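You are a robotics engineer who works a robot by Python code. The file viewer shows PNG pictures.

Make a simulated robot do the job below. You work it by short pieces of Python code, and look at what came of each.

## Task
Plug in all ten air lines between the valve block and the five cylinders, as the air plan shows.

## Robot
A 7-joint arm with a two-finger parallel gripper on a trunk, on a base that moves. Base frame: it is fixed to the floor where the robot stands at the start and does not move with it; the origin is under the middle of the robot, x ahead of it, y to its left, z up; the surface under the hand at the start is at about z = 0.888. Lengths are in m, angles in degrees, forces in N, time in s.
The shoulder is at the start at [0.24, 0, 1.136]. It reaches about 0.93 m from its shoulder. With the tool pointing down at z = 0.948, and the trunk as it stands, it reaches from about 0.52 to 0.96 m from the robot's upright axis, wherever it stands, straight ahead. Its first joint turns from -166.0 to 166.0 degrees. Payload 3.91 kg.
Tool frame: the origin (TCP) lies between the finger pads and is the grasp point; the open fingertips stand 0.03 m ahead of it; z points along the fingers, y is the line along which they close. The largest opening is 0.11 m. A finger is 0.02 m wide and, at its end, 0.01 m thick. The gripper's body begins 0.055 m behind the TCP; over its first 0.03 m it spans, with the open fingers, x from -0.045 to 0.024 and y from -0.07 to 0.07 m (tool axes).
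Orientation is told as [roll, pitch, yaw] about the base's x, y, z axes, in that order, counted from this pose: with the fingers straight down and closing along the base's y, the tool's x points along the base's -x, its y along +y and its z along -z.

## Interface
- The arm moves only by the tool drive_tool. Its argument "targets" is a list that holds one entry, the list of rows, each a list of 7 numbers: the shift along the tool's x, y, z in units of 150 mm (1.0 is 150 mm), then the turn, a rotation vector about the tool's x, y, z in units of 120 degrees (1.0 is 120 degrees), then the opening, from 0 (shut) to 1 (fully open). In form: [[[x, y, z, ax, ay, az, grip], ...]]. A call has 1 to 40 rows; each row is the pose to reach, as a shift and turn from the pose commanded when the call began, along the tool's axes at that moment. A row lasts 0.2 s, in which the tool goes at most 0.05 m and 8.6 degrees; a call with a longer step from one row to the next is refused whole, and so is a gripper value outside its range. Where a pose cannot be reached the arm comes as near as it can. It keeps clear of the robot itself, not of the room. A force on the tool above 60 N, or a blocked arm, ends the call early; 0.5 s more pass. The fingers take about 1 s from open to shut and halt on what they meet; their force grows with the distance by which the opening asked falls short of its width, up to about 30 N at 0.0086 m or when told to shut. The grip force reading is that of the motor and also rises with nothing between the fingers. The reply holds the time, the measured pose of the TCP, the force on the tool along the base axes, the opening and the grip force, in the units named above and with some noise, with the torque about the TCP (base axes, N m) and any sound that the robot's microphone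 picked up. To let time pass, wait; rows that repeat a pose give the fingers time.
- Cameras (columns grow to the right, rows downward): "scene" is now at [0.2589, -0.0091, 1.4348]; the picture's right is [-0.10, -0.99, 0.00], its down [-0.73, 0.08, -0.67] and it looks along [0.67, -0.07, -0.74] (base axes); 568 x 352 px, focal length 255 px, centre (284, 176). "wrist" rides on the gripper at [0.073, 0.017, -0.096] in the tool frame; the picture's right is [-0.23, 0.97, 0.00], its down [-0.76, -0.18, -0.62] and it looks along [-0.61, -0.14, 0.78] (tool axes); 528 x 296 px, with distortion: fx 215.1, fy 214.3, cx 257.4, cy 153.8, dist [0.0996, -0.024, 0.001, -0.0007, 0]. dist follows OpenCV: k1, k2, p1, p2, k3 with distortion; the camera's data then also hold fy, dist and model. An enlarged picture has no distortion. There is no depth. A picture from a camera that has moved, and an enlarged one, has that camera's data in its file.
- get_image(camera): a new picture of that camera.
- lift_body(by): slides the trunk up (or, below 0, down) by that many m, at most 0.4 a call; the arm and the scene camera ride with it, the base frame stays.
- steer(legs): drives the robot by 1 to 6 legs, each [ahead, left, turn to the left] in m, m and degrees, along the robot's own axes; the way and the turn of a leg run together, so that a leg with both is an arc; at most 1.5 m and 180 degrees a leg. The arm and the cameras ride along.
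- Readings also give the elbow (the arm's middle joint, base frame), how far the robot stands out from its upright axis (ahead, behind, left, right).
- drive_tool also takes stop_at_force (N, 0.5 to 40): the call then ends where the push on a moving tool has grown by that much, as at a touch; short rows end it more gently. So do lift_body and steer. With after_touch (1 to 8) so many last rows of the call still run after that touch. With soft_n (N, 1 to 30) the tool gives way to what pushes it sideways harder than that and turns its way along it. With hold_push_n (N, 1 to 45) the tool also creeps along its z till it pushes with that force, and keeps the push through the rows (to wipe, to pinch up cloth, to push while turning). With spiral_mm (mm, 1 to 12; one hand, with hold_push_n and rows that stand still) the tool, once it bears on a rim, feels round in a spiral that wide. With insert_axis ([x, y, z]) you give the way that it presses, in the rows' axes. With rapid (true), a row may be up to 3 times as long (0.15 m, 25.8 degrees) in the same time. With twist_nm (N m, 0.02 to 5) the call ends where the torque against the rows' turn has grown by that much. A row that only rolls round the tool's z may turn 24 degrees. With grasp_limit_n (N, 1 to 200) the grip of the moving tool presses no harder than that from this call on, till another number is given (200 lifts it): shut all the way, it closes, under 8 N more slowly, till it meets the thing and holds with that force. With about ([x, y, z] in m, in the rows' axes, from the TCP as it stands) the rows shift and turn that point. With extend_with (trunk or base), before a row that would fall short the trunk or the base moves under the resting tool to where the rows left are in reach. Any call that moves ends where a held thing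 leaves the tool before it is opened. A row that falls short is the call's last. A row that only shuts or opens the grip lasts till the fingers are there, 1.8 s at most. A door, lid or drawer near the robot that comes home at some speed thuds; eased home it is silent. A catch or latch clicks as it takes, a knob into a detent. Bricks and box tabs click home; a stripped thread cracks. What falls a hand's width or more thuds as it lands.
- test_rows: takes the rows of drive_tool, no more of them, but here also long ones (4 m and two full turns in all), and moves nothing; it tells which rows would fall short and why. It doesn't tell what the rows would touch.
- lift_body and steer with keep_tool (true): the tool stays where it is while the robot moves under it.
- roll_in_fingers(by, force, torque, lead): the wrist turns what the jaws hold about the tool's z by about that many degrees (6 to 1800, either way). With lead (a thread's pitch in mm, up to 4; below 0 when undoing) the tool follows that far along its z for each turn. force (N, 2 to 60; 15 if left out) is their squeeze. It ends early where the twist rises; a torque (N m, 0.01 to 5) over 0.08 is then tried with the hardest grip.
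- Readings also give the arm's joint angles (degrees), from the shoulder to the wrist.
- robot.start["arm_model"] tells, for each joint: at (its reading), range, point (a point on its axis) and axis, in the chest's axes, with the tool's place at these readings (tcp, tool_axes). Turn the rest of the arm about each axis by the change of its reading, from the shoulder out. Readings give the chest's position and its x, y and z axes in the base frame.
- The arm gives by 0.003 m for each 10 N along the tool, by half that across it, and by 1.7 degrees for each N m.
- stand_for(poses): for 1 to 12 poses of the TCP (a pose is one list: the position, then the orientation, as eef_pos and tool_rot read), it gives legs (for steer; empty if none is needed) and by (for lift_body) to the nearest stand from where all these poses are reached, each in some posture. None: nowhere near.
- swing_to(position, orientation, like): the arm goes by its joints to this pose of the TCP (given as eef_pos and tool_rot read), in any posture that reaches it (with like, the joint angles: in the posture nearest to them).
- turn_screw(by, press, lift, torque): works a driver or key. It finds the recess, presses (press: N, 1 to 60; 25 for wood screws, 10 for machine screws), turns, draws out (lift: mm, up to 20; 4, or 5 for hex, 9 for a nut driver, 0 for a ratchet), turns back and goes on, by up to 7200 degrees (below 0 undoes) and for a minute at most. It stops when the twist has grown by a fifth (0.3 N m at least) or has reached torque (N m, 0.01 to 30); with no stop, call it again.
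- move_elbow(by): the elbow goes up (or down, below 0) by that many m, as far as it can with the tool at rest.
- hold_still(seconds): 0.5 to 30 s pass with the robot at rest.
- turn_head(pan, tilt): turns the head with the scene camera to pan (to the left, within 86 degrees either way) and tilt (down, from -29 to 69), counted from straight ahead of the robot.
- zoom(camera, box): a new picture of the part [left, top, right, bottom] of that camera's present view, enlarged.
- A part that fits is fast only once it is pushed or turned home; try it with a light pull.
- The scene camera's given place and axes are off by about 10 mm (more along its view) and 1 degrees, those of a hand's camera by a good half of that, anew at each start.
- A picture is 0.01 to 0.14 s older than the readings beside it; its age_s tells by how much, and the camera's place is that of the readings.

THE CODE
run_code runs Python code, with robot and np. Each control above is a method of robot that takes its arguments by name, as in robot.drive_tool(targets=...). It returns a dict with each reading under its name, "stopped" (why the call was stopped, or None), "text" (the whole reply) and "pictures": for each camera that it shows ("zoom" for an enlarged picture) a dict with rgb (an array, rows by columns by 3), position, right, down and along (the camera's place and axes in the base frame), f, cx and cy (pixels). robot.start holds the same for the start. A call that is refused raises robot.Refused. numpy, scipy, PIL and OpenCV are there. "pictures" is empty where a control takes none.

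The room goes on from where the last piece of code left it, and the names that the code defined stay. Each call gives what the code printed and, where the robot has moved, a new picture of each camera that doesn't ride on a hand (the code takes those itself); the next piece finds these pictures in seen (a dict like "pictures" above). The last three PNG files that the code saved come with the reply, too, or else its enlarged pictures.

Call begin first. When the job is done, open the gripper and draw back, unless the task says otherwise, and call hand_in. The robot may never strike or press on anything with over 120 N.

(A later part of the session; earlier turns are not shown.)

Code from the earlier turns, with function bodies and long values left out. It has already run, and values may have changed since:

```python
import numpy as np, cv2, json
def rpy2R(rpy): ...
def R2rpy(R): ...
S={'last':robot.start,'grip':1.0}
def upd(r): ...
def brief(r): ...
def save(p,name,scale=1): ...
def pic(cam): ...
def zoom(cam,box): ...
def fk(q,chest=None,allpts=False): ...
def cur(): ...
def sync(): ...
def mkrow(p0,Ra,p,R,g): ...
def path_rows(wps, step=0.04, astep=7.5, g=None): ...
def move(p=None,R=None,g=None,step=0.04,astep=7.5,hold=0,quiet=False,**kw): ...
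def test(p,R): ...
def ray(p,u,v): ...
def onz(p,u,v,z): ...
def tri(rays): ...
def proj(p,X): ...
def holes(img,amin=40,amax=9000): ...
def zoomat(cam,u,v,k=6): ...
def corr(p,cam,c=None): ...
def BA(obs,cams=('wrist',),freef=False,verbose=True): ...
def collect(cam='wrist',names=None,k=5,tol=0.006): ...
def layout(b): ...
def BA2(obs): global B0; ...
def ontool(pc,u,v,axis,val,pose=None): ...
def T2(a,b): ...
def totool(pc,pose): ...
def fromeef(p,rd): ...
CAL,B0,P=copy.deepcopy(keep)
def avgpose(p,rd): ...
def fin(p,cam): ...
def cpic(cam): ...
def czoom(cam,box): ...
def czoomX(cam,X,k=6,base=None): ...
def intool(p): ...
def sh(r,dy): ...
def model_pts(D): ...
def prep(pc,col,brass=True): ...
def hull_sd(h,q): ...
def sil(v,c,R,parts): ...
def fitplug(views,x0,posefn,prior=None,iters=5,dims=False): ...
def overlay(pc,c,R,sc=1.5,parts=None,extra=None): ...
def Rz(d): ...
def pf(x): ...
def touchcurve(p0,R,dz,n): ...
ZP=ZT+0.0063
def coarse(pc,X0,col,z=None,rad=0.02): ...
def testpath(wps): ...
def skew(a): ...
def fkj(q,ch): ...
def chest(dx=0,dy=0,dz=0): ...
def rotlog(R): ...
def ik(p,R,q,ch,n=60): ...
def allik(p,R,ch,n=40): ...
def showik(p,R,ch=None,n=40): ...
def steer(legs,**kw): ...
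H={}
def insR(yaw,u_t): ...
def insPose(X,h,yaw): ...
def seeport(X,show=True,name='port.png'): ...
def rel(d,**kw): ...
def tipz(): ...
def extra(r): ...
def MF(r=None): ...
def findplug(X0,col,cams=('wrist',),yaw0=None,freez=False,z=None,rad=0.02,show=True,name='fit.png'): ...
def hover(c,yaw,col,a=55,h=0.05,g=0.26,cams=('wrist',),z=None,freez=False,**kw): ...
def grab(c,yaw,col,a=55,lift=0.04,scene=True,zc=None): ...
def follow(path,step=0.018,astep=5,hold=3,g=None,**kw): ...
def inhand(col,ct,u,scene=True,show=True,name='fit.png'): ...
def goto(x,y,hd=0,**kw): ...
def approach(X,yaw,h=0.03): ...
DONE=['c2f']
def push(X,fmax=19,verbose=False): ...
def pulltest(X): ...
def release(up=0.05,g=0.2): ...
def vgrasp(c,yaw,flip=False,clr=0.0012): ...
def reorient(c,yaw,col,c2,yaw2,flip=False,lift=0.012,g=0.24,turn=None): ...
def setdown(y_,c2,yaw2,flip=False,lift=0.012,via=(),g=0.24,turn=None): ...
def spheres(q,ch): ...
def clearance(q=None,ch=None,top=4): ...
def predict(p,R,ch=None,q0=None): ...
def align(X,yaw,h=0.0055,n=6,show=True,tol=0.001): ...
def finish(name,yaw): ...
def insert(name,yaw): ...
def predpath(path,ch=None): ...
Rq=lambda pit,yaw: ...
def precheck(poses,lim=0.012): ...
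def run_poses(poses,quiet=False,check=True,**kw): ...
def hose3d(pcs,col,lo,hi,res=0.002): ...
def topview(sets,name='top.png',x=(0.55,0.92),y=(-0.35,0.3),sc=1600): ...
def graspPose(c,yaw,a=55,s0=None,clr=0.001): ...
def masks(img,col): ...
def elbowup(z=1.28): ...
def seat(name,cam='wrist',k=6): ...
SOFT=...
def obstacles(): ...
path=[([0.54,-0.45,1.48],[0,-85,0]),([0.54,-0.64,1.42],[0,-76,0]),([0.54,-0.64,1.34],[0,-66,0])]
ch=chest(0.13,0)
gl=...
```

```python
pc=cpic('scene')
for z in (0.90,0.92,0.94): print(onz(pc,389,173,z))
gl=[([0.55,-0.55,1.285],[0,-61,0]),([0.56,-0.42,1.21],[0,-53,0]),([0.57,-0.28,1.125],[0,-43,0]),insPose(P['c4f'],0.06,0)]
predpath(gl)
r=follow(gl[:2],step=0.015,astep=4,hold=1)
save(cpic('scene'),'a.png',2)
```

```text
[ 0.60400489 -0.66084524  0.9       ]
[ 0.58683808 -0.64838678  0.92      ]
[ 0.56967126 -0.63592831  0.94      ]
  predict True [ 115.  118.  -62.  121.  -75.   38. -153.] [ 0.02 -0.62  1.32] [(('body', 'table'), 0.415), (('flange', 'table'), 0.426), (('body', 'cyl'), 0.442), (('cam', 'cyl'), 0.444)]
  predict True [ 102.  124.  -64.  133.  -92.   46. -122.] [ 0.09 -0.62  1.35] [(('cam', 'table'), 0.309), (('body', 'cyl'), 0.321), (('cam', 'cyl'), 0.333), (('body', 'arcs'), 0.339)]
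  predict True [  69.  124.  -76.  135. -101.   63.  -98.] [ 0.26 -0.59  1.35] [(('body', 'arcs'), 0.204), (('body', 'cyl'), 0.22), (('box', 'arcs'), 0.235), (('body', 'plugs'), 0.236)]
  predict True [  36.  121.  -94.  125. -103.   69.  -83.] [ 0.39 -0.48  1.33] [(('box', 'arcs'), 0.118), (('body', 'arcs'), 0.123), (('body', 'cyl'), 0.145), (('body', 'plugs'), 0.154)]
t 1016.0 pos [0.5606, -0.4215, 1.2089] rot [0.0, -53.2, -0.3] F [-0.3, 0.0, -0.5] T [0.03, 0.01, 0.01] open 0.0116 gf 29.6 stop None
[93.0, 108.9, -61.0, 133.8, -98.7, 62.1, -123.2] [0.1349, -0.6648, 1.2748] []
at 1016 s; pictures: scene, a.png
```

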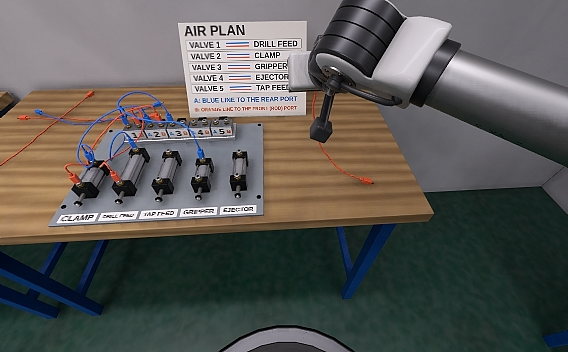

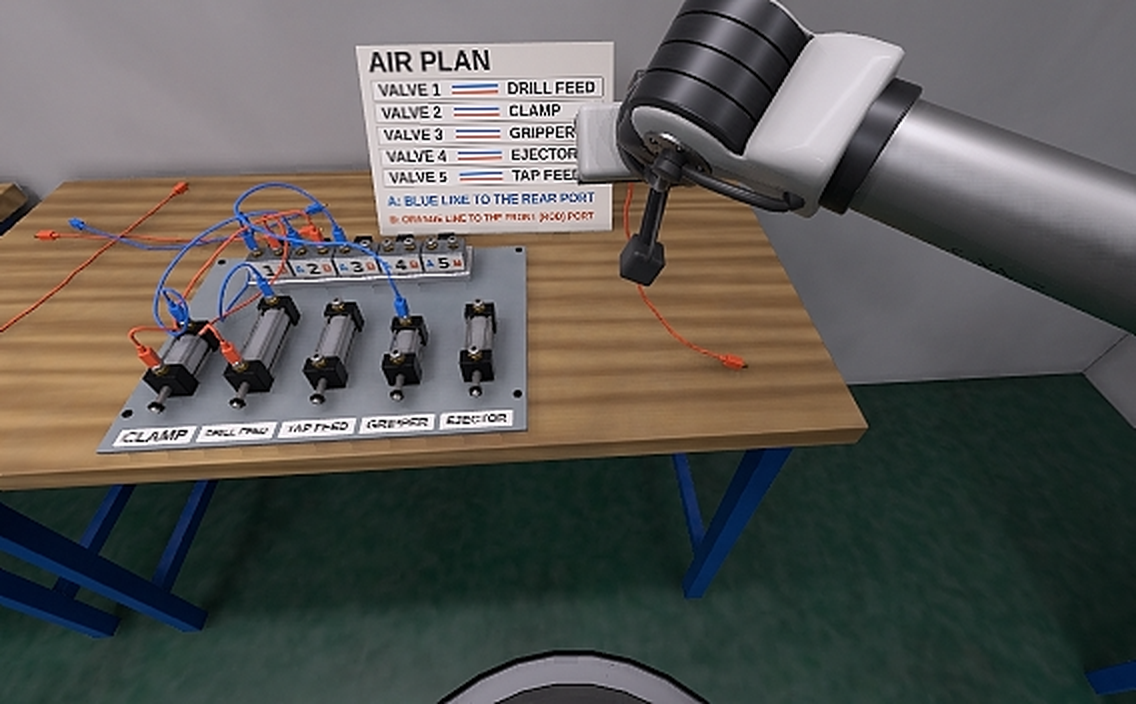

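```python
r=follow(gl[2:],step=0.015,astep=4,hold=2)
elbowup(1.28)
r=approach(P['c4f'],0)
c_,u_,q=inhand('o',H['ct'],H['ut'],scene=False); print(c_-H['c'],u_-H['u'])
o=seeport(P['c4f'])
save(cpic('scene'),'a.png',2)
```

```text
t 1021.0 pos [0.5841, -0.1446, 1.0444] rot [0.6, -34.7, -0.3] F [0.7, 0.2, -0.5] T [-0.02, 0.02, 0.02] open 0.0117 gf 29.9 stop None
[36.0, 107.0, -87.0, 124.2, -109.1, 82.8, -87.5] [0.4196, -0.5003, 1.2501] []
elbow [36.1, 109.5, -88.4, 124.2, -108.1, 80.4, -86.5] [0.4168, -0.4996, 1.2646]
t 1022.9 pos [0.58, -0.1428, 1.0172] rot [0.3, -35.1, -0.1] F [-0.6, 0.2, -0.4] T [0.02, 0.0, -0.04] open 0.0117 gf 29.9 stop None
[35.3, 107.8, -92.3, 125.8, -112.4, 79.4, -83.6] [0.422, -0.495, 1.2507]
inhand d [1.1 0.3 0.8] ang [-0.1  7.5  1.1] (0.163, 0.91, 90)
[-0.00027003 -0.00024044  0.00045619] [ 0.10308179  0.02363461 -0.08271556]
tip-port (along,lat,up) mm [-1.9  0.6 31.5] elev 39
seen-port (along,lat) mm 0.4 0.4 axes [12.6 18.6]
at 1023 s; pictures: scene, fit.png, port.png, a.png
```

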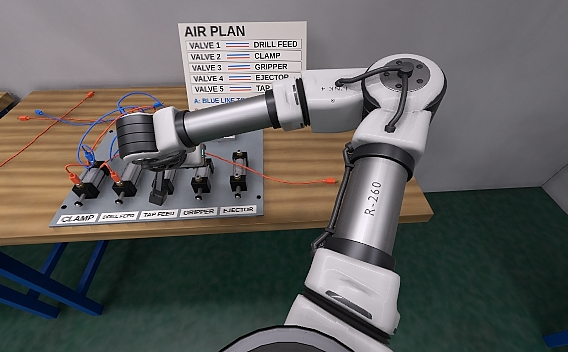

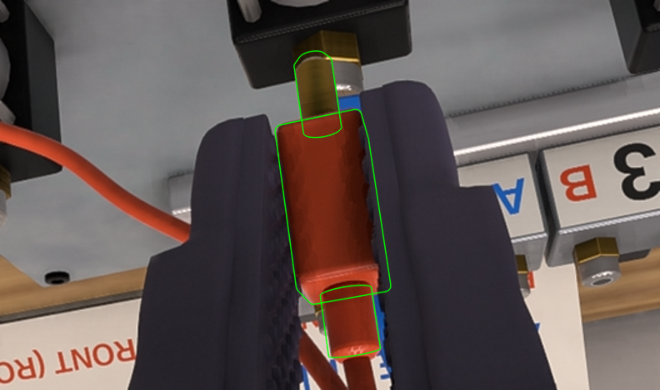

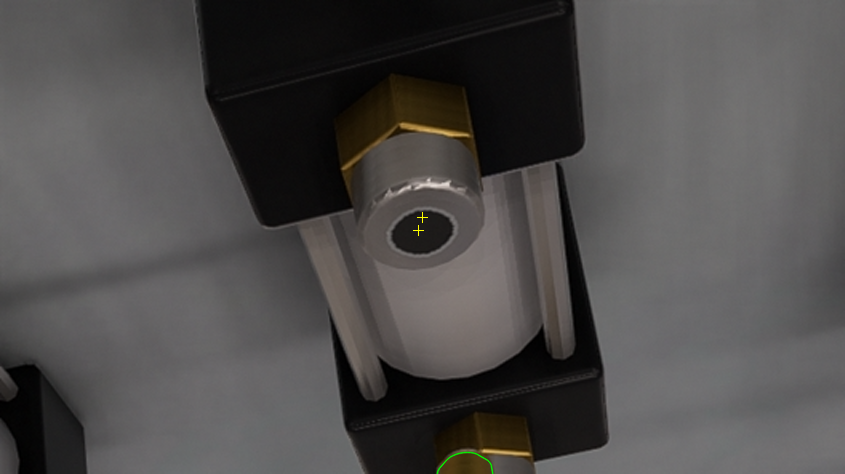

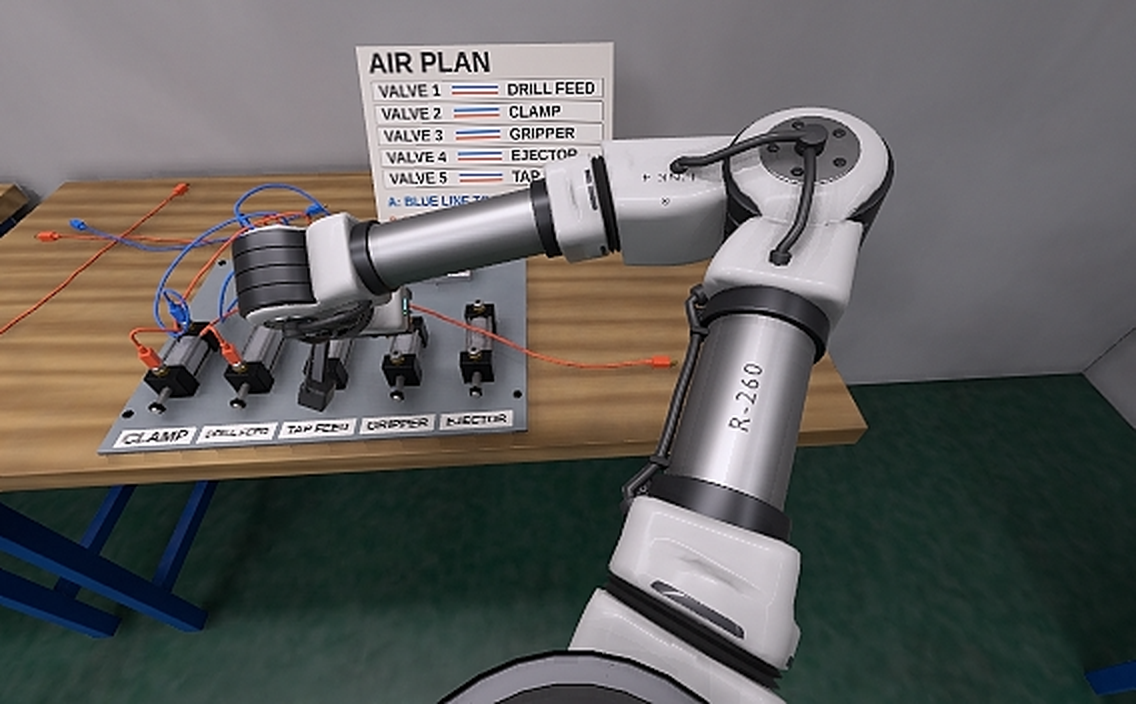

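```python
ok=insert('c4f',0); print(ok,DONE)
```

```text
tip-port (along,lat,up) mm [-1.9  0.6 31.5] elev 39
seen-port (along,lat) mm 0.5 0.4 axes [12.3 18.2]
tip-port (along,lat,up) mm [ 0.4 -0.3  4.8] elev 32
seen-port (along,lat) mm -1.4 -0.3 axes [10.6 19.6]
  err mm [-1.1  0.1  0.7] ang 0.29
tip-port (along,lat,up) mm [ 0.5 -0.3  5. ] elev 32
seen-port (along,lat) mm -1.4 -0.1 axes [10.8 19.8]
  err mm [-1.2  0.3  0.5] ang 0.29
tip-port (along,lat,up) mm [-0.5  0.9  5. ] elev 32
seen-port (along,lat) mm -1.5 1.0 axes [10.9 19.8]
  err mm [-0.2  0.1  0.5] ang 0.29
   -12.0 [1.26 0.16 8.7 ] ['heard: snap']
push [(3.7, 0.2), (1.6, -0.3), (0.8, 0.3), (-1.9, 0.7), (-4.0, 2.5), (-3.8, 4.9), (-6.1, 5.4), (-6.6, 7.6), (-7.1, 9.6), (-7.5, 12.4), (-12.0, 8.7), (-12.4, 12.8), (-11.0, 17.3), (-11.1, 21.8)] snap True F [-0.57 -1.33 21.85] tip [  0.1  -0.1 -11.1]
tip-port (along,lat,up) mm [  0.1  -0.1 -11.1] elev 26
hole not seen
pull True [-0.35  0.57 -5.03] moved 0.4 []
True ['c2f', '1A', 'c2r', '1B', 'c1f', 'c1r', '2A', '2B', 'c4r', '3A', 'c4f']
at 1041 s; pictures: scene, port.png
```

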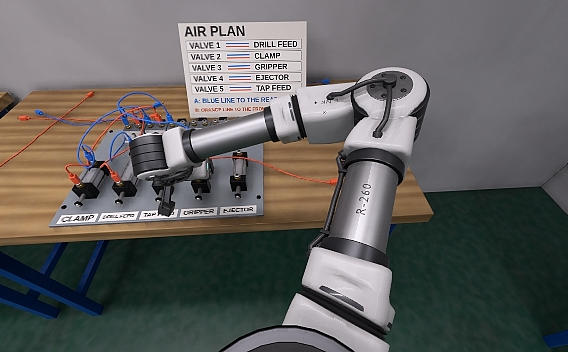

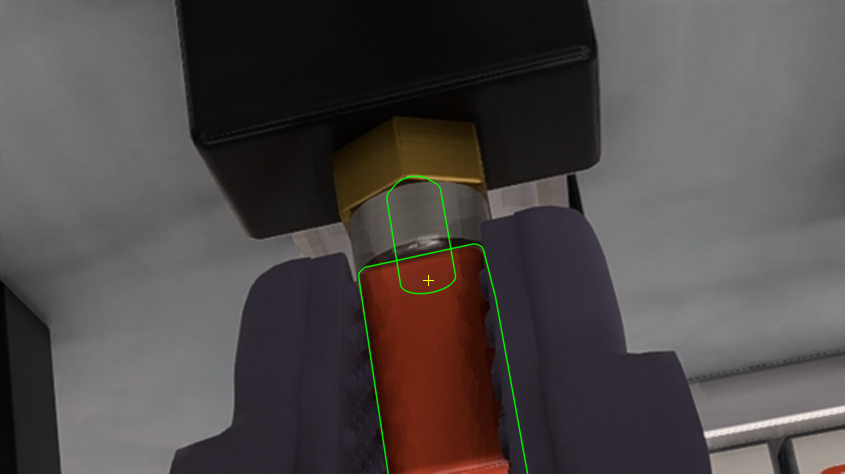

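```python
r=release()
sync(); r=follow([([0.53,-0.2,1.16],[0,-15,0]),([0.56,-0.30,1.22],[0,10,-30])],step=0.025,astep=7,hold=2)
pc=cpic('scene'); save(pc,'a.png',2); save(cpic('wrist'),'c.png',2)
print(onz(pc,330,181,ZP))
```

```text
t 1046.3 pos [0.5373, -0.1426, 1.0461] rot [0.4, -34.7, -0.5] F [0.5, -0.3, -0.3] T [0.01, -0.01, -0.01] open 0.0218 gf 0.0 stop None
t 1049.4 pos [0.5588, -0.3008, 1.2196] rot [0.0, 10.0, -30.2] F [0.9, 0.2, 0.1] T [0.02, -0.03, 0.02] open 0.0218 gf 0.0 stop None
[49.8, 110.5, -66.4, 93.0, -55.9, 111.8, -93.7] [0.362, -0.5619, 1.2789] []
[ 0.60261635 -0.49520677  0.8855    ]
at 1049 s; pictures: scene, a.png, c.png
```

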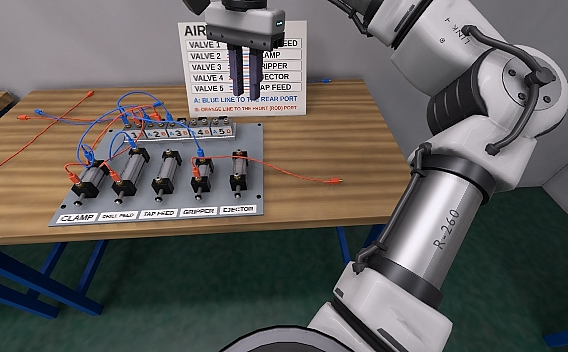

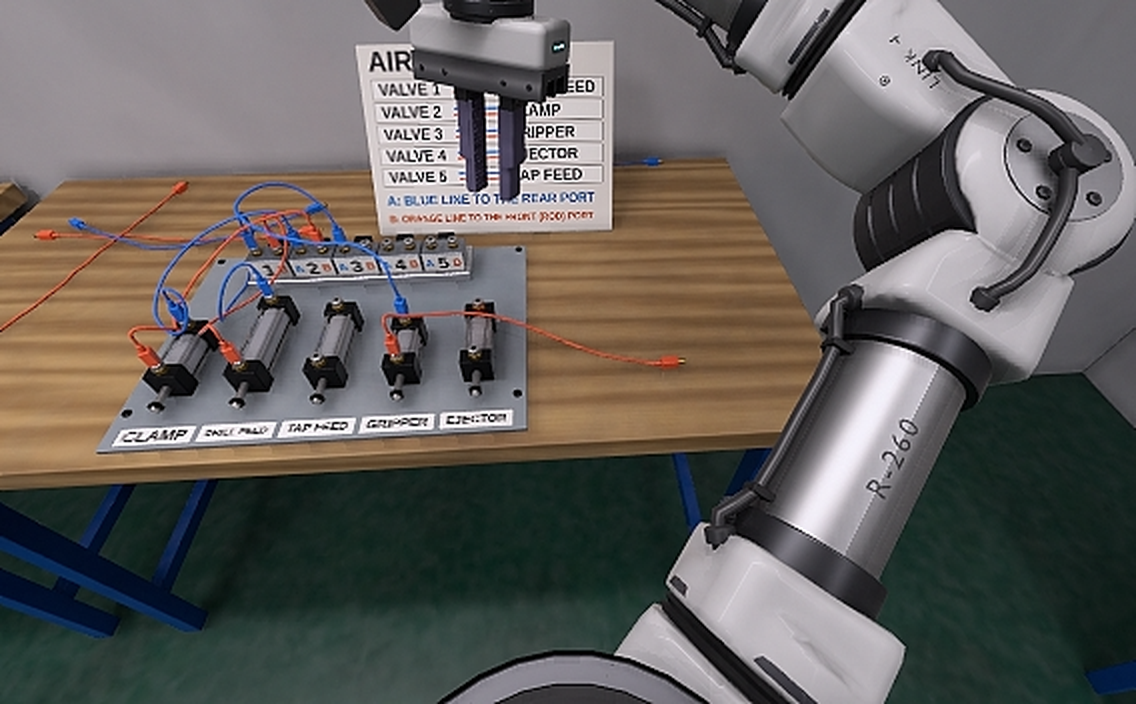

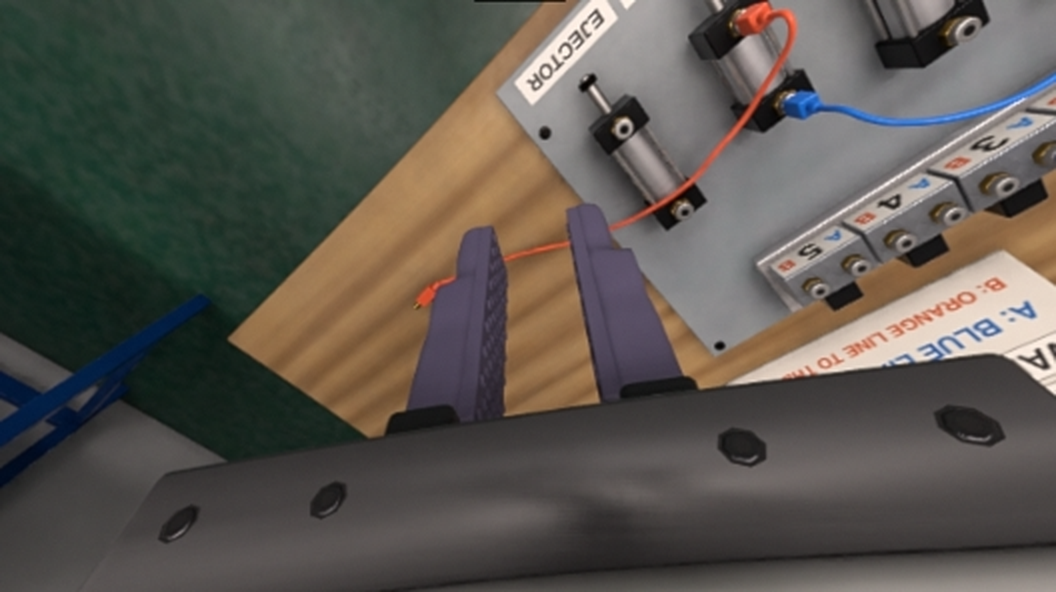

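```python
c,yaw,Rp=findplug(np.array([0.603,-0.505,ZP]),'o',('scene',))
print(c,yaw)
p,R,ct,u=graspPose(c,yaw)
for dx,dy in [(0,0),(-0.05,0.0),(0.03,0)]:
    print(dx,dy)
    path=[([0.58,-0.40,1.22],[0,15,-60]),([0.60,-0.46,1.2],[0,20,-150]),([0.60,-0.48,1.15],[0,25,130]),([0.60,-0.49,1.08],[0,40,95]),(p+[0,0,0.05],R),(p,R)]
    predpath(path,ch=chest(dx,dy))
```

```text
plug [ 600.7 -508.1  885.8  -87.2   -0.1    0.3] (0.055, 0.94, 223)
[ 0.60065837 -0.50805162  0.88579702] -87.22696565872008
0 0
  predict True [ 61. 110. -68.  87. -54. 110. -80.] [ 0.31 -0.6   1.27] [(('body', 'arcs'), 0.338), (('body', 'cyl'), 0.349), (('cam', 'arcs'), 0.367), (('body', 'plugs'), 0.371)]
  predict True [ 80. 120. -75. 100. -57.  78.  -4.] [ 0.21 -0.63  1.33] [(('body', 'cyl'), 0.349), (('body', 'arcs'), 0.362), (('body', 'table'), 0.362), (('box', 'cyl'), 0.379)]
  predict True [ 74. 124. -83. 109. -81.  84.  89.] [ 0.24 -0.6   1.35] [(('body', 'cyl'), 0.3), (('box', 'cyl'), 0.302), (('body', 'table'), 0.31), (('body', 'arcs'), 0.321)]
  predict True [  58.  123. -100.  108.  -91.   97.  130.] [ 0.31 -0.57  1.33] [(('box', 'cyl'), 0.22), (('body', 'table'), 0.23), (('body', 'cyl'), 0.243), (('flange', 'cyl'), 0.243)]
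  predict True [  45.  113. -120.  109. -107.  101.  147.] [ 0.38 -0.54  1.27] [(('wrist', 'cyl'), 0.084), (('body', 'table'), 0.092), (('flange', 'cyl'), 0.105), (('flange', 'table'), 0.108)]
  predict True [  43.  108. -124.  107. -110.  100.  150.] [ 0.4  -0.54  1.23] [(('body', 'table'), 0.042), (('wrist', 'cyl'), 0.042), (('flange', 'table'), 0.058), (('flange', 'cyl'), 0.072)]
-0.05 0.0
  predict True [ 53. 110. -72.  75. -58. 111. -86.] [ 0.3  -0.57  1.28] [(('body', 'arcs'), 0.338), (('body', 'cyl'), 0.349), (('cam', 'arcs'), 0.367), (('body', 'plugs'), 0.371)]
  predict True [ 71. 118. -79.  90. -60.  80.  -5.] [ 0.21 -0.61  1.31] [(('body', 'cyl'), 0.349), (('body', 'arcs'), 0.362), (('body', 'table'), 0.362), (('box', 'cyl'), 0.379)]
  predict True [ 66. 124. -89.  99. -81.  83.  85.] [ 0.23 -0.59  1.34] [(('body', 'cyl'), 0.3), (('box', 'cyl'), 0.302), (('body', 'table'), 0.31), (('body', 'arcs'), 0.321)]
  predict True [  51.  123. -106.   97.  -91.   96.  126.] [ 0.29 -0.55  1.33] [(('box', 'cyl'), 0.22), (('body', 'table'), 0.23), (('body', 'cyl'), 0.243), (('flange', 'cyl'), 0.243)]
  predict True [  40.  112. -123.   98. -106.   99.  142.] [ 0.35 -0.52  1.26] [(('wrist', 'cyl'), 0.084), (('body', 'table'), 0.092), (('flange', 'cyl'), 0.105), (('flange', 'table'), 0.108)]
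  predict True [  38.  107. -126.   96. -109.   97.  144.] [ 0.37 -0.52  1.23] [(('body', 'table'), 0.042), (('wrist', 'cyl'), 0.042), (('flange', 'table'), 0.058), (('flange', 'cyl'), 0.072)]
0.03 0
  predict True [ 65. 109. -66.  93. -52. 109. -78.] [ 0.32 -0.62  1.27] [(('body', 'arcs'), 0.338), (('body', 'cyl'), 0.349), (('cam', 'arcs'), 0.367), (('body', 'plugs'), 0.371)]
  predict True [ 85. 120. -73. 105. -55.  77.  -3.] [ 0.21 -0.63  1.33] [(('body', 'cyl'), 0.349), (('body', 'arcs'), 0.362), (('body', 'table'), 0.362), (('box', 'cyl'), 0.379)]
  predict True [ 79. 124. -79. 115. -80.  84.  90.] [ 0.24 -0.61  1.35] [(('body', 'cyl'), 0.3), (('box', 'cyl'), 0.302), (('body', 'table'), 0.31), (('body', 'arcs'), 0.321)]
  predict True [ 63. 124. -97. 114. -91.  98. 133.] [ 0.32 -0.58  1.34] [(('box', 'cyl'), 0.22), (('body', 'table'), 0.23), (('body', 'cyl'), 0.243), (('flange', 'cyl'), 0.243)]
  predict True [  48.  114. -119.  115. -107.  103.  150.] [ 0.4  -0.56  1.27] [(('wrist', 'cyl'), 0.084), (('body', 'table'), 0.092), (('flange', 'cyl'), 0.105), (('flange', 'table'), 0.108)]
  predict True [  46.  109. -123.  113. -111.  102.  154.] [ 0.41 -0.56  1.24] [(('body', 'table'), 0.042), (('wrist', 'cyl'), 0.042), (('flange', 'table'), 0.058), (('flange', 'cyl'), 0.072)]
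at 1049 s; pictures: fit.png
```

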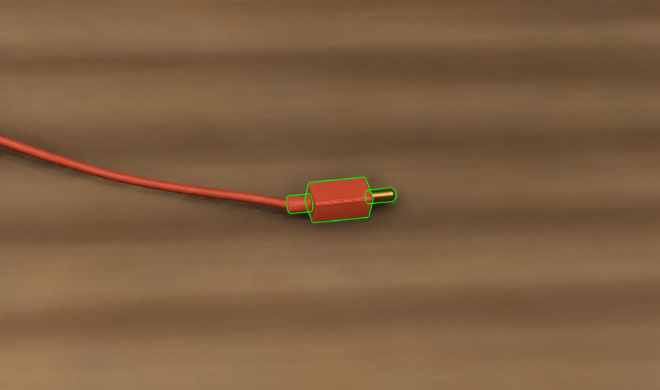

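```python
sync()
r=follow([([0.58,-0.40,1.22],[0,15,-60]),([0.60,-0.46,1.2],[0,20,-150]),([0.60,-0.48,1.15],[0,25,130]),([0.60,-0.49,1.08],[0,40,95])],step=0.03,astep=8,hold=2,g=0.26)
elbowup(1.3)
predpath([(p+[0,0,0.05],R),(p,R)])
c,yaw=hover(c,yaw,'o',step=0.02)
print(c,yaw,clearance())
```

```text
t 1056.9 pos [0.6009, -0.4897, 1.0799] rot [-0.3, 40.3, 95.2] F [-0.3, 0.6, 0.2] T [0.0, -0.01, 0.0] open 0.0291 gf 0.0 stop None
[59.7, 114.6, -93.2, 108.5, -98.0, 106.2, 129.5] [0.3192, -0.5933, 1.2879] []
  predict True [  49.  106. -113.  109. -113.  109.  145.] [ 0.38 -0.57  1.23] [(('wrist', 'cyl'), 0.084), (('body', 'table'), 0.092), (('flange', 'cyl'), 0.105), (('flange', 'table'), 0.108)]
  predict True [  47.  102. -117.  107. -116.  107.  147.] [ 0.39 -0.57  1.2 ] [(('body', 'table'), 0.042), (('wrist', 'cyl'), 0.042), (('flange', 'table'), 0.058), (('flange', 'cyl'), 0.072)]
t 1059.0 pos [0.5998, -0.4931, 0.9557] rot [0.4, 54.8, 92.8] F [0.1, -0.3, -0.3] T [0.01, 0.02, -0.04] open 0.0291 gf 0.0 stop None
[48.9, 106.6, -112.9, 108.8, -112.3, 108.7, 144.3] [0.3741, -0.5688, 1.2287]
plug [ 599.5 -507.6  886.3  -87.4   -1.5    0.2] (0.146, 0.83, 205)
[ 0.59954078 -0.50761873  0.88626634] -87.43365991375305 [(('wrist', 'cyl'), 0.086), (('body', 'table'), 0.092), (('flange', 'cyl'), 0.107), (('flange', 'table'), 0.109)]
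at 1059 s; pictures: scene, fit.png
```

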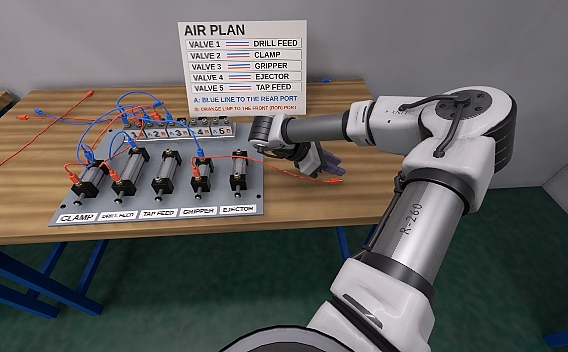

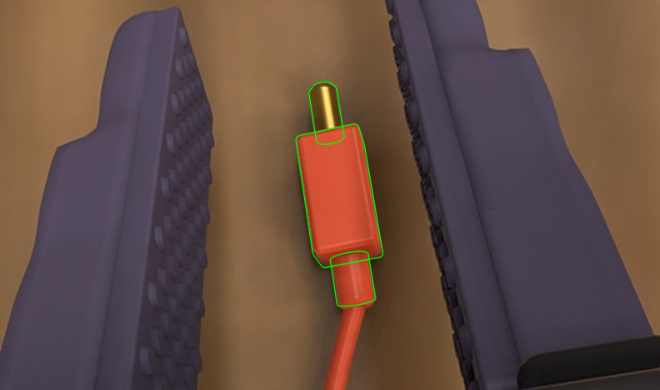

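```python
ok=grab(c,yaw,'o'); print(ok,H)
pth=[([0.62,-0.44,1.04],[0,25,90]),([0.69,-0.33,1.13],[0,-10,86]),([0.77,-0.20,1.15],[0,-30,82]),insPose(P['3B'],0.08,82),insPose(P['3B'],0.03,82),insPose(P['3B'],-0.011,82)]
predpath(pth[:2]); print()
predpath(pth,ch=chest(0.05,0.2))
```

```text
t 1061.5 pos [0.5987, -0.491, 0.9064] rot [-0.5, 55.3, 92.2] F [0.5, 0.3, 0.1] T [0.0, 0.01, 0.01] open 0.0291 gf 0.0 stop None
  at [-0.1 -0.2  0.8]
t 1063.1 pos [0.5987, -0.491, 0.9065] rot [-0.5, 55.3, 92.2] F [0.2, 0.3, 0.6] T [0.01, -0.01, 0.03] open 0.0121 gf 30.1 stop None
t 1064.2 pos [0.5986, -0.4908, 0.9481] rot [-0.3, 55.3, 92.2] F [0.5, -0.5, 0.7] T [0.02, 0.0, -0.01] open 0.0121 gf 30.3 stop None
  scene says [ 1.6 -2.9 -6.3] (0.091, 0.83, 59)
inhand d [-0.8  0.3  0.9] ang [-0.2  0.1  0.1] (0.048, 1.0, 88)
True {'c': array([-0.00762643,  0.0003468 ,  0.02619934]), 'u': array([0.57510194, 0.00162859, 0.81808014]), 'col': 'o', 'ct': array([-0.00680565,  0.        ,  0.02532174]), 'ut': array([0.57357644, 0.        , 0.81915204])}
  predict True [ 55. 110. -93. 102. -89. 101. 135.] [ 0.35 -0.59  1.26] [(('box', 'cyl'), 0.179), (('body', 'table'), 0.2), (('body', 'cyl'), 0.201), (('flange', 'cyl'), 0.214)]
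  predict True [ 45. 104. -78.  79. -70.  97. 133.] [ 0.39 -0.55  1.24] [(('box', 'arcs'), 0.227), (('body', 'arcs'), 0.24), (('body', 'cyl'), 0.247), (('box', 'cyl'), 0.251)]

  predict True [ 78. 113. -96. 102. -92.  89. 113.] [ 0.27 -0.45  1.28] [(('box', 'cyl'), 0.179), (('body', 'table'), 0.2), (('body', 'cyl'), 0.201), (('flange', 'cyl'), 0.214)]
  predict True [ 67. 108. -82.  79. -64.  97. 111.] [ 0.34 -0.43  1.26] [(('box', 'arcs'), 0.227), (('body', 'arcs'), 0.239), (('body', 'cyl'), 0.247), (('box', 'cyl'), 0.251)]
  predict True [ 51. 103. -79.  67. -56.  91. 121.] [ 0.42 -0.38  1.23] [(('body', 'arcs'), 0.177), (('body', 'card'), 0.193), (('box', 'arcs'), 0.196), (('body', 'plugs'), 0.224)]
  predict True [ 38.  96. -83.  62. -59.  80. 123.] [ 0.47 -0.32  1.18] [(('body', 'arcs'), 0.078), (('box', 'arcs'), 0.117), (('body', 'card'), 0.121), (('flange', 'arcs'), 0.137)]
  predict True [ 39.  92. -85.  64. -61.  76. 121.] [ 0.47 -0.33  1.16] [(('body', 'arcs'), 0.058), (('box', 'arcs'), 0.089), (('cam', 'valve'), 0.097), (('body', 'valve'), 0.103)]
  predict True [ 39.  89. -87.  65. -63.  73. 120.] [ 0.47 -0.33  1.14] [(('cam', 'valve'), 0.059), (('box', 'arcs'), 0.062), (('body', 'valve'), 0.063), (('body', 'arcs'), 0.063)]
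at 1064 s; pictures: scene, fit.png
```

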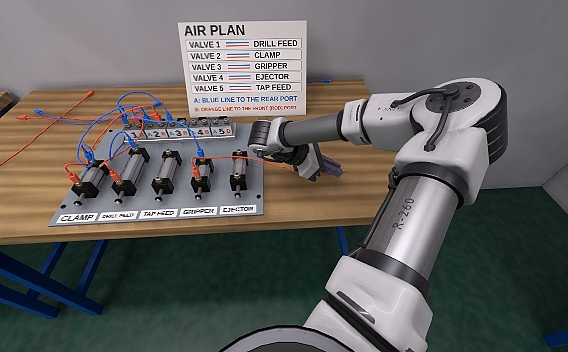

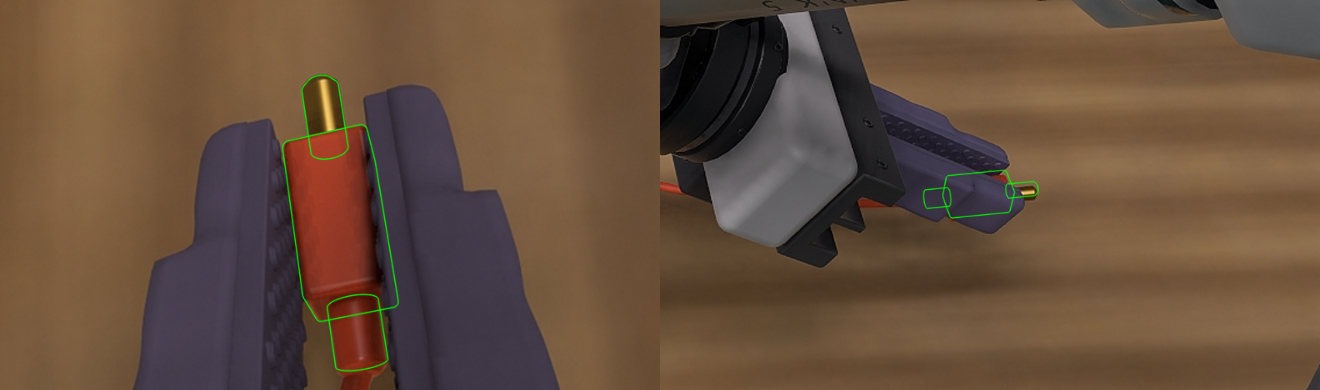

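```python
sync(); r=follow(pth[:2],step=0.018,astep=5,hold=1)
r=goto(-0.07,-0.13,keep_tool=True); sync(); elbowup(1.3)
r=follow(pth[2:4],step=0.015,astep=5,hold=2)
save(cpic('scene'),'a.png',2)
r=approach(P['3B'],82)
c_,u_,q=inhand('o',H['ct'],H['ut'],scene=False); print(c_-H['c'],u_-H['u'])
o=seeport(P['3B'])
```

```text
t 1068.2 pos [0.688, -0.3293, 1.1296] rot [-0.1, -10.2, 86.3] F [-0.2, 0.0, -0.5] T [-0.03, 0.03, -0.02] open 0.0121 gf 30.2 stop None
[45.4, 104.6, -78.4, 79.7, -69.7, 96.7, 132.7] [0.3883, -0.5505, 1.2356] []
t 1073.1 pos [0.6902, -0.3247, 1.128] rot [-0.2, -10.2, 86.0] F [0.7, 0.1, -0.8] T [-0.02, -0.01, -0.01] open 0.0121 gf 30.5 stop None
[-0.0662, -0.1296, 0.3] [0.0687, -0.1276, 1.1398]
elbow [66.7, 116.4, -92.3, 79.5, -53.9, 89.5, 107.1] [0.3325, -0.4103, 1.2966]
t 1078.7 pos [0.8266, -0.0867, 1.0749] rot [0.4, -35.0, 81.8] F [0.0, 1.3, -0.4] T [-0.02, -0.03, 0.01] open 0.0121 gf 29.6 stop None
[38.0, 99.0, -87.8, 61.7, -53.2, 77.6, 120.7] [0.4736, -0.3197, 1.1989] []
t 1080.1 pos [0.8292, -0.0873, 1.0231] rot [-0.4, -35.1, 82.2] F [-0.6, -0.1, -0.2] T [0.02, -0.01, 0.0] open 0.0121 gf 29.7 stop None
[38.6, 95.1, -90.0, 63.6, -55.4, 73.4, 119.1] [0.4745, -0.3242, 1.175]
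inhand d [-0.2  0.6 -0. ] ang [ 0.  -1.4 -0.9] (0.044, 0.97, 86)
[ 0.00062036  0.00024309 -0.00092222] [-0.02171905 -0.01703491  0.01470437]
tip-port (along,lat,up) mm [-0.5 -1.1 30.3] elev 38
seen-port (along,lat) mm -1.2 1.2 axes [12.3 18.9]
at 1080 s; pictures: scene, a.png, fit.png, port.png
```

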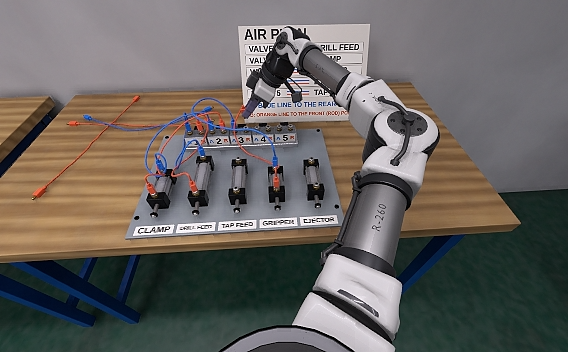

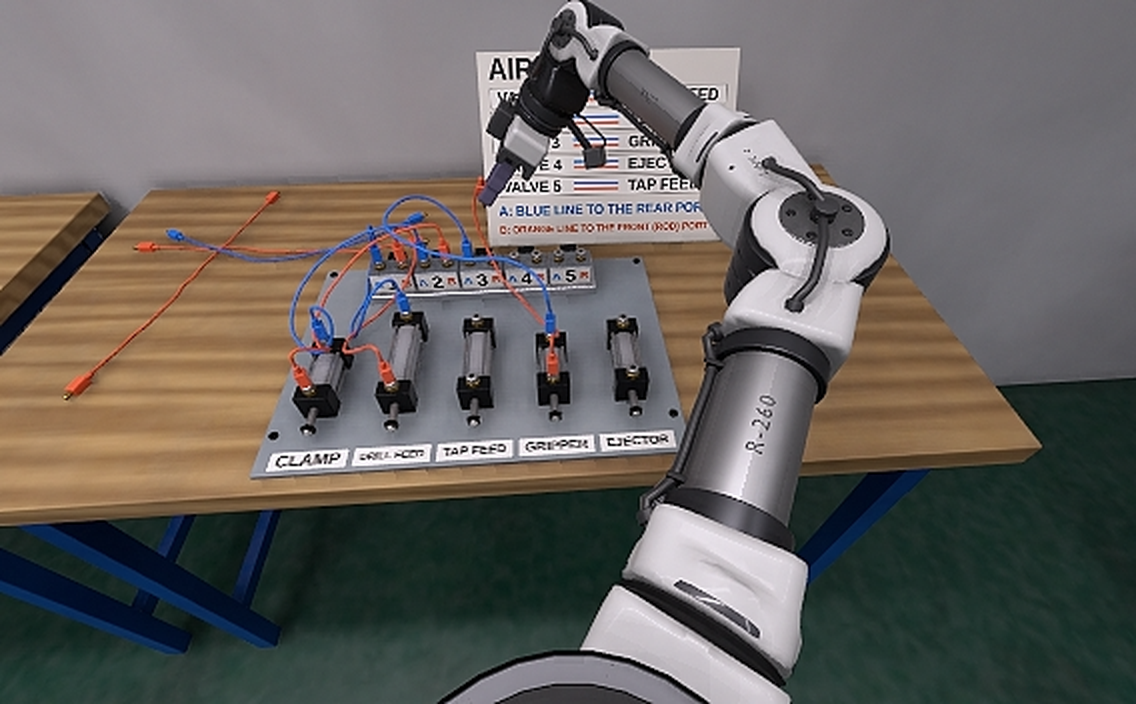

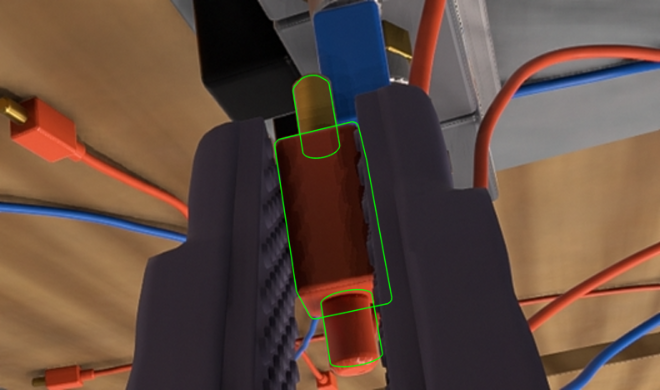

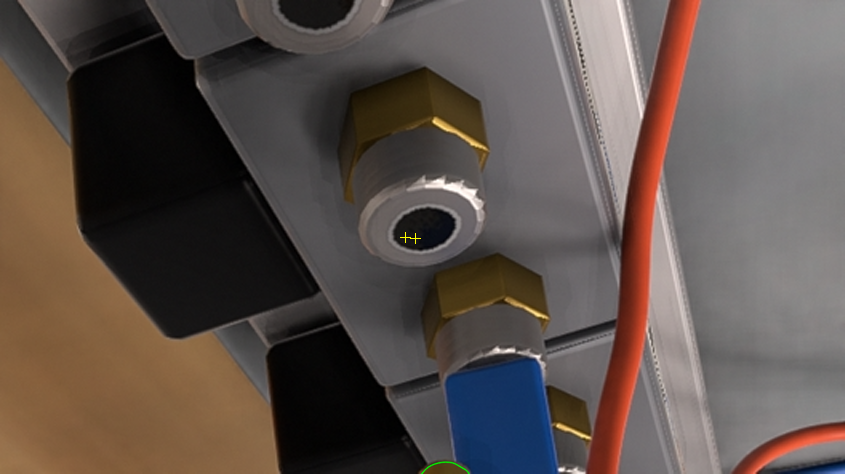

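```python
H.update(c=(c_+H['c'])/2,u=(u_+H['u'])/np.linalg.norm(u_+H['u']))
ok=insert('3B',82); print(ok,DONE)
save(czoomX('scene',P['3B']+[-0.03,0,0.04],3),'a.png',1.5)
```

```text
tip-port (along,lat,up) mm [-0.7 -1.2 30.5] elev 38
seen-port (along,lat) mm -1.2 1.2 axes [12.4 19. ]
tip-port (along,lat,up) mm [0.9 0.1 3.5] elev 32
seen-port (along,lat) mm -1.2 0.0 axes [10.7 20.2]
  err mm [-0.3 -1.5  2. ] ang 0.33
tip-port (along,lat,up) mm [0.2 1.  5.2] elev 32
seen-port (along,lat) mm 0.1 1.0 axes [10.5 19.7]
  err mm [-0.1 -0.1  0.3] ang 0.33
   -10.1 [0.42 0.11 9.66] ['heard: snap']
push [(2.6, 0.4), (2.1, -0.5), (-1.3, 0.3), (-2.0, 1.1), (-2.5, 2.6), (-4.8, 4.0), (-5.6, 4.7), (-6.0, 6.5), (-8.1, 9.2), (-7.7, 11.0), (-10.1, 9.7), (-11.1, 9.1), (-11.2, 13.2), (-11.2, 16.9), (-11.1, 20.0)] snap True F [ 0.69 -0.36 20.05] tip [ -0.2  -0.  -11.1]
tip-port (along,lat,up) mm [ -0.1   0.2 -11.1] elev 25
hole not seen
pull True [-1.19 -0.74 -4.11] moved 0.1 []
True ['c2f', '1A', 'c2r', '1B', 'c1f', 'c1r', '2A', '2B', 'c4r', '3A', 'c4f', '3B']
at 1100 s; pictures: scene, port.png, a.png
```

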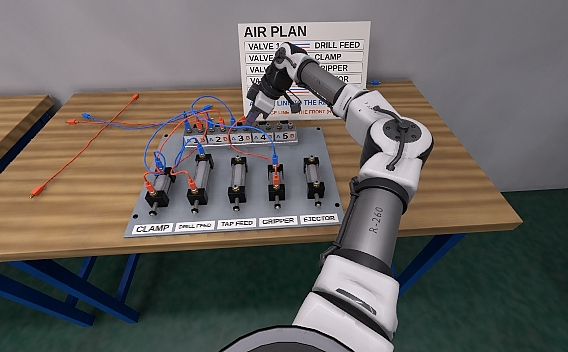

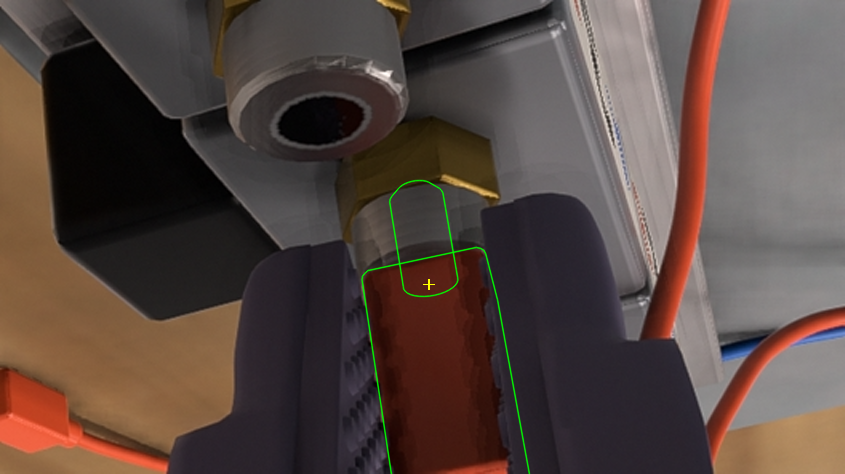

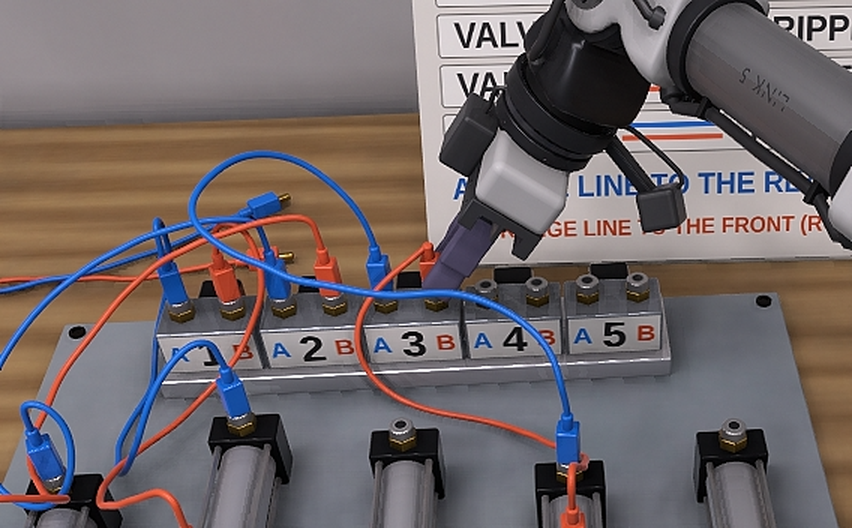

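```python
r=release()
sync(); r=follow([([0.80,-0.17,1.16],[0,-25,85]),([0.72,-0.17,1.24],[0,5,90])],step=0.02,astep=7,hold=2)
save(cpic('wrist'),'c.png',2)
save(czoomX('scene',np.array([0.74,-0.04,0.96]),2.4),'a.png',2)
save(czoomX('scene',np.array([1.0,0.35,0.89]),2.4),'b.png',2)
```

```text
t 1105.8 pos [0.8217, -0.1307, 1.0523] rot [0.5, -34.3, 81.9] F [-0.1, -0.2, 0.6] T [0.04, 0.02, 0.01] open 0.022 gf 0.0 stop None
t 1109.0 pos [0.7206, -0.1698, 1.2402] rot [-0.1, 4.8, 89.9] F [-0.2, -0.3, 0.1] T [0.0, -0.03, 0.03] open 0.022 gf 0.1 stop None
[43.2, 122.0, -83.7, 69.6, -65.4, 108.1, 121.1] [0.4145, -0.3112, 1.3283] []
at 1109 s; pictures: scene, c.png, a.png, b.png
```

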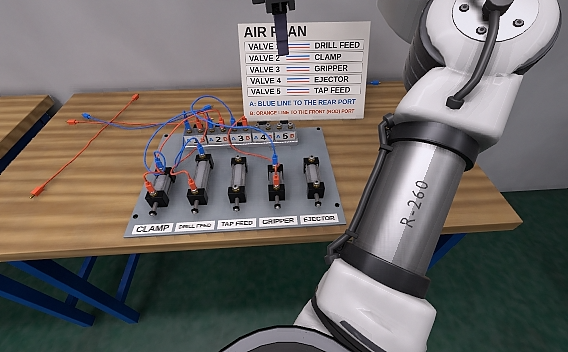

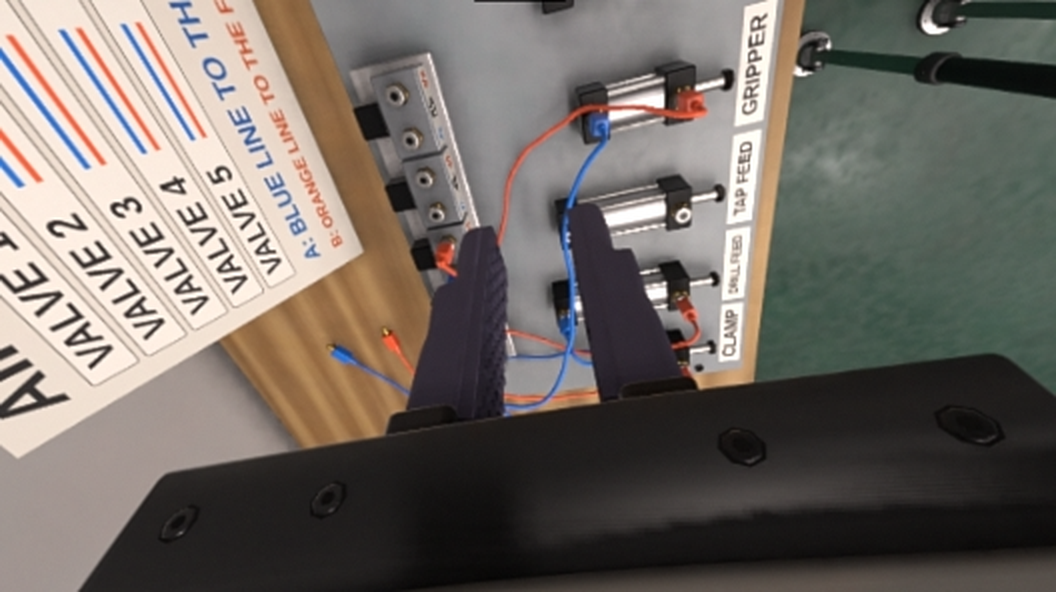

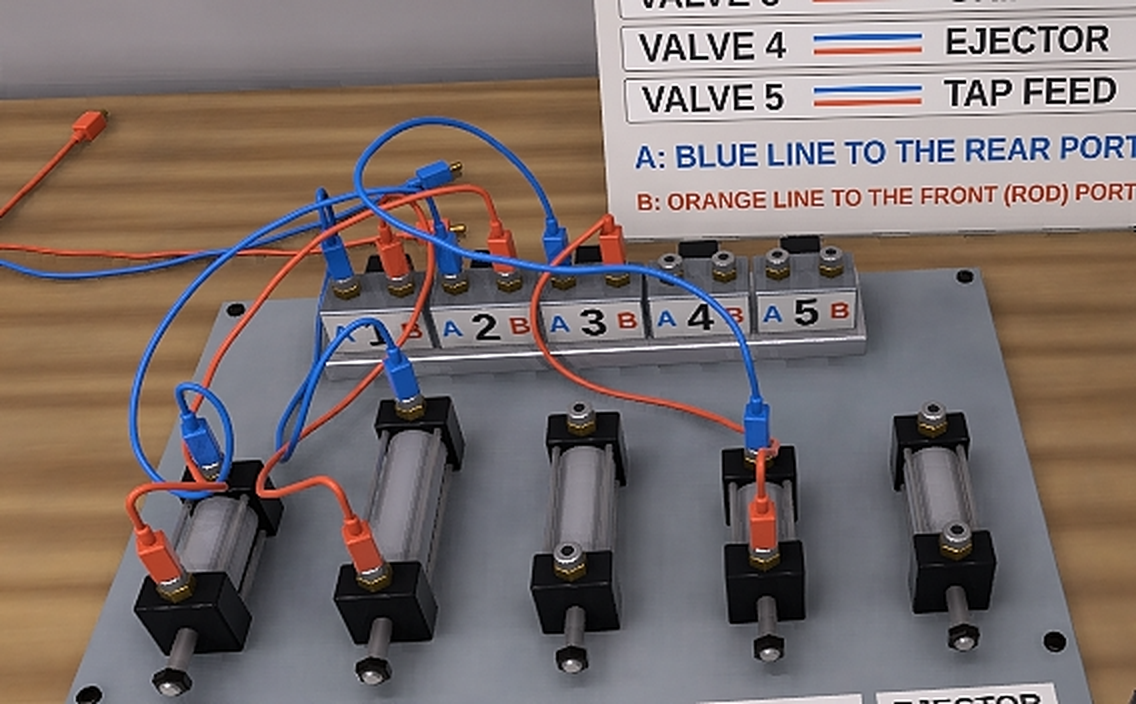

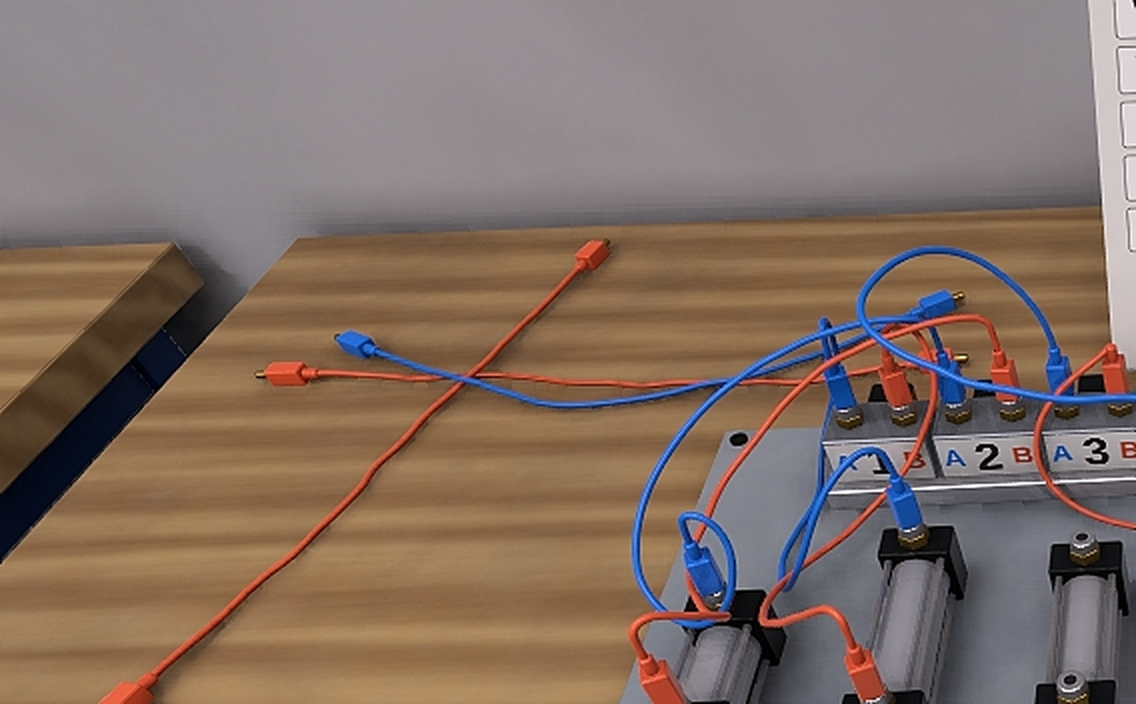

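```python
SOFT += [np.array([0.79,-0.04,0.96]),np.array([0.75,-0.08,0.93]),np.array([0.68,-0.16,0.99]),np.array([0.62,-0.15,1.01])]
sync(); r=follow([([0.70,-0.12,1.25],[0,10,170]),([0.70,-0.05,1.25],[0,15,-110])],step=0.03,astep=8,hold=1,g=0.26)
r=goto(0.0,0.43); r=goto(0.11,0.43); sync(); print(cur()[0])
pc=cpic('scene'); save(pc,'a.png',2)
c,yaw,Rp=findplug(np.array([1.03,0.62,ZP]),'b',('scene',),rad=0.03); print(c,yaw)
```

```text
t 1114.4 pos [0.7, -0.0497, 1.2509] rot [-0.1, 15.1, -109.8] F [-0.4, -0.7, -0.4] T [0.02, 0.0, 0.02] open 0.0291 gf 0.1 stop None
[37.5, 107.3, -61.3, 78.7, -70.9, 106.4, -18.6] [0.4581, -0.3085, 1.2578] []
t 1119.1 pos [0.7722, 0.5018, 1.2493] rot [0.0, 15.0, -110.5] F [0.9, 0.0, 0.3] T [0.03, -0.01, -0.01] open 0.0291 gf 0.1 stop None
[0.0021, 0.4283, -0.4] [0.141, 0.4286, 1.1347]
t 1120.7 pos [0.8779, 0.5101, 1.249] rot [-0.1, 14.9, -110.0] F [0.3, 0.4, 0.6] T [0.02, -0.01, 0.0] open 0.0291 gf 0.0 stop None
[0.1117, 0.4289, 0.1] [0.2479, 0.4322, 1.1346]
[0.8779 0.5101 1.249 ]
plug [999.8 397.6 885.5 104.5   0.   -0. ] (0.0, 1.0, 90)
[0.99975875 0.39755176 0.8855    ] 104.486546881739
at 1121 s; pictures: scene, a.png, fit.png
```

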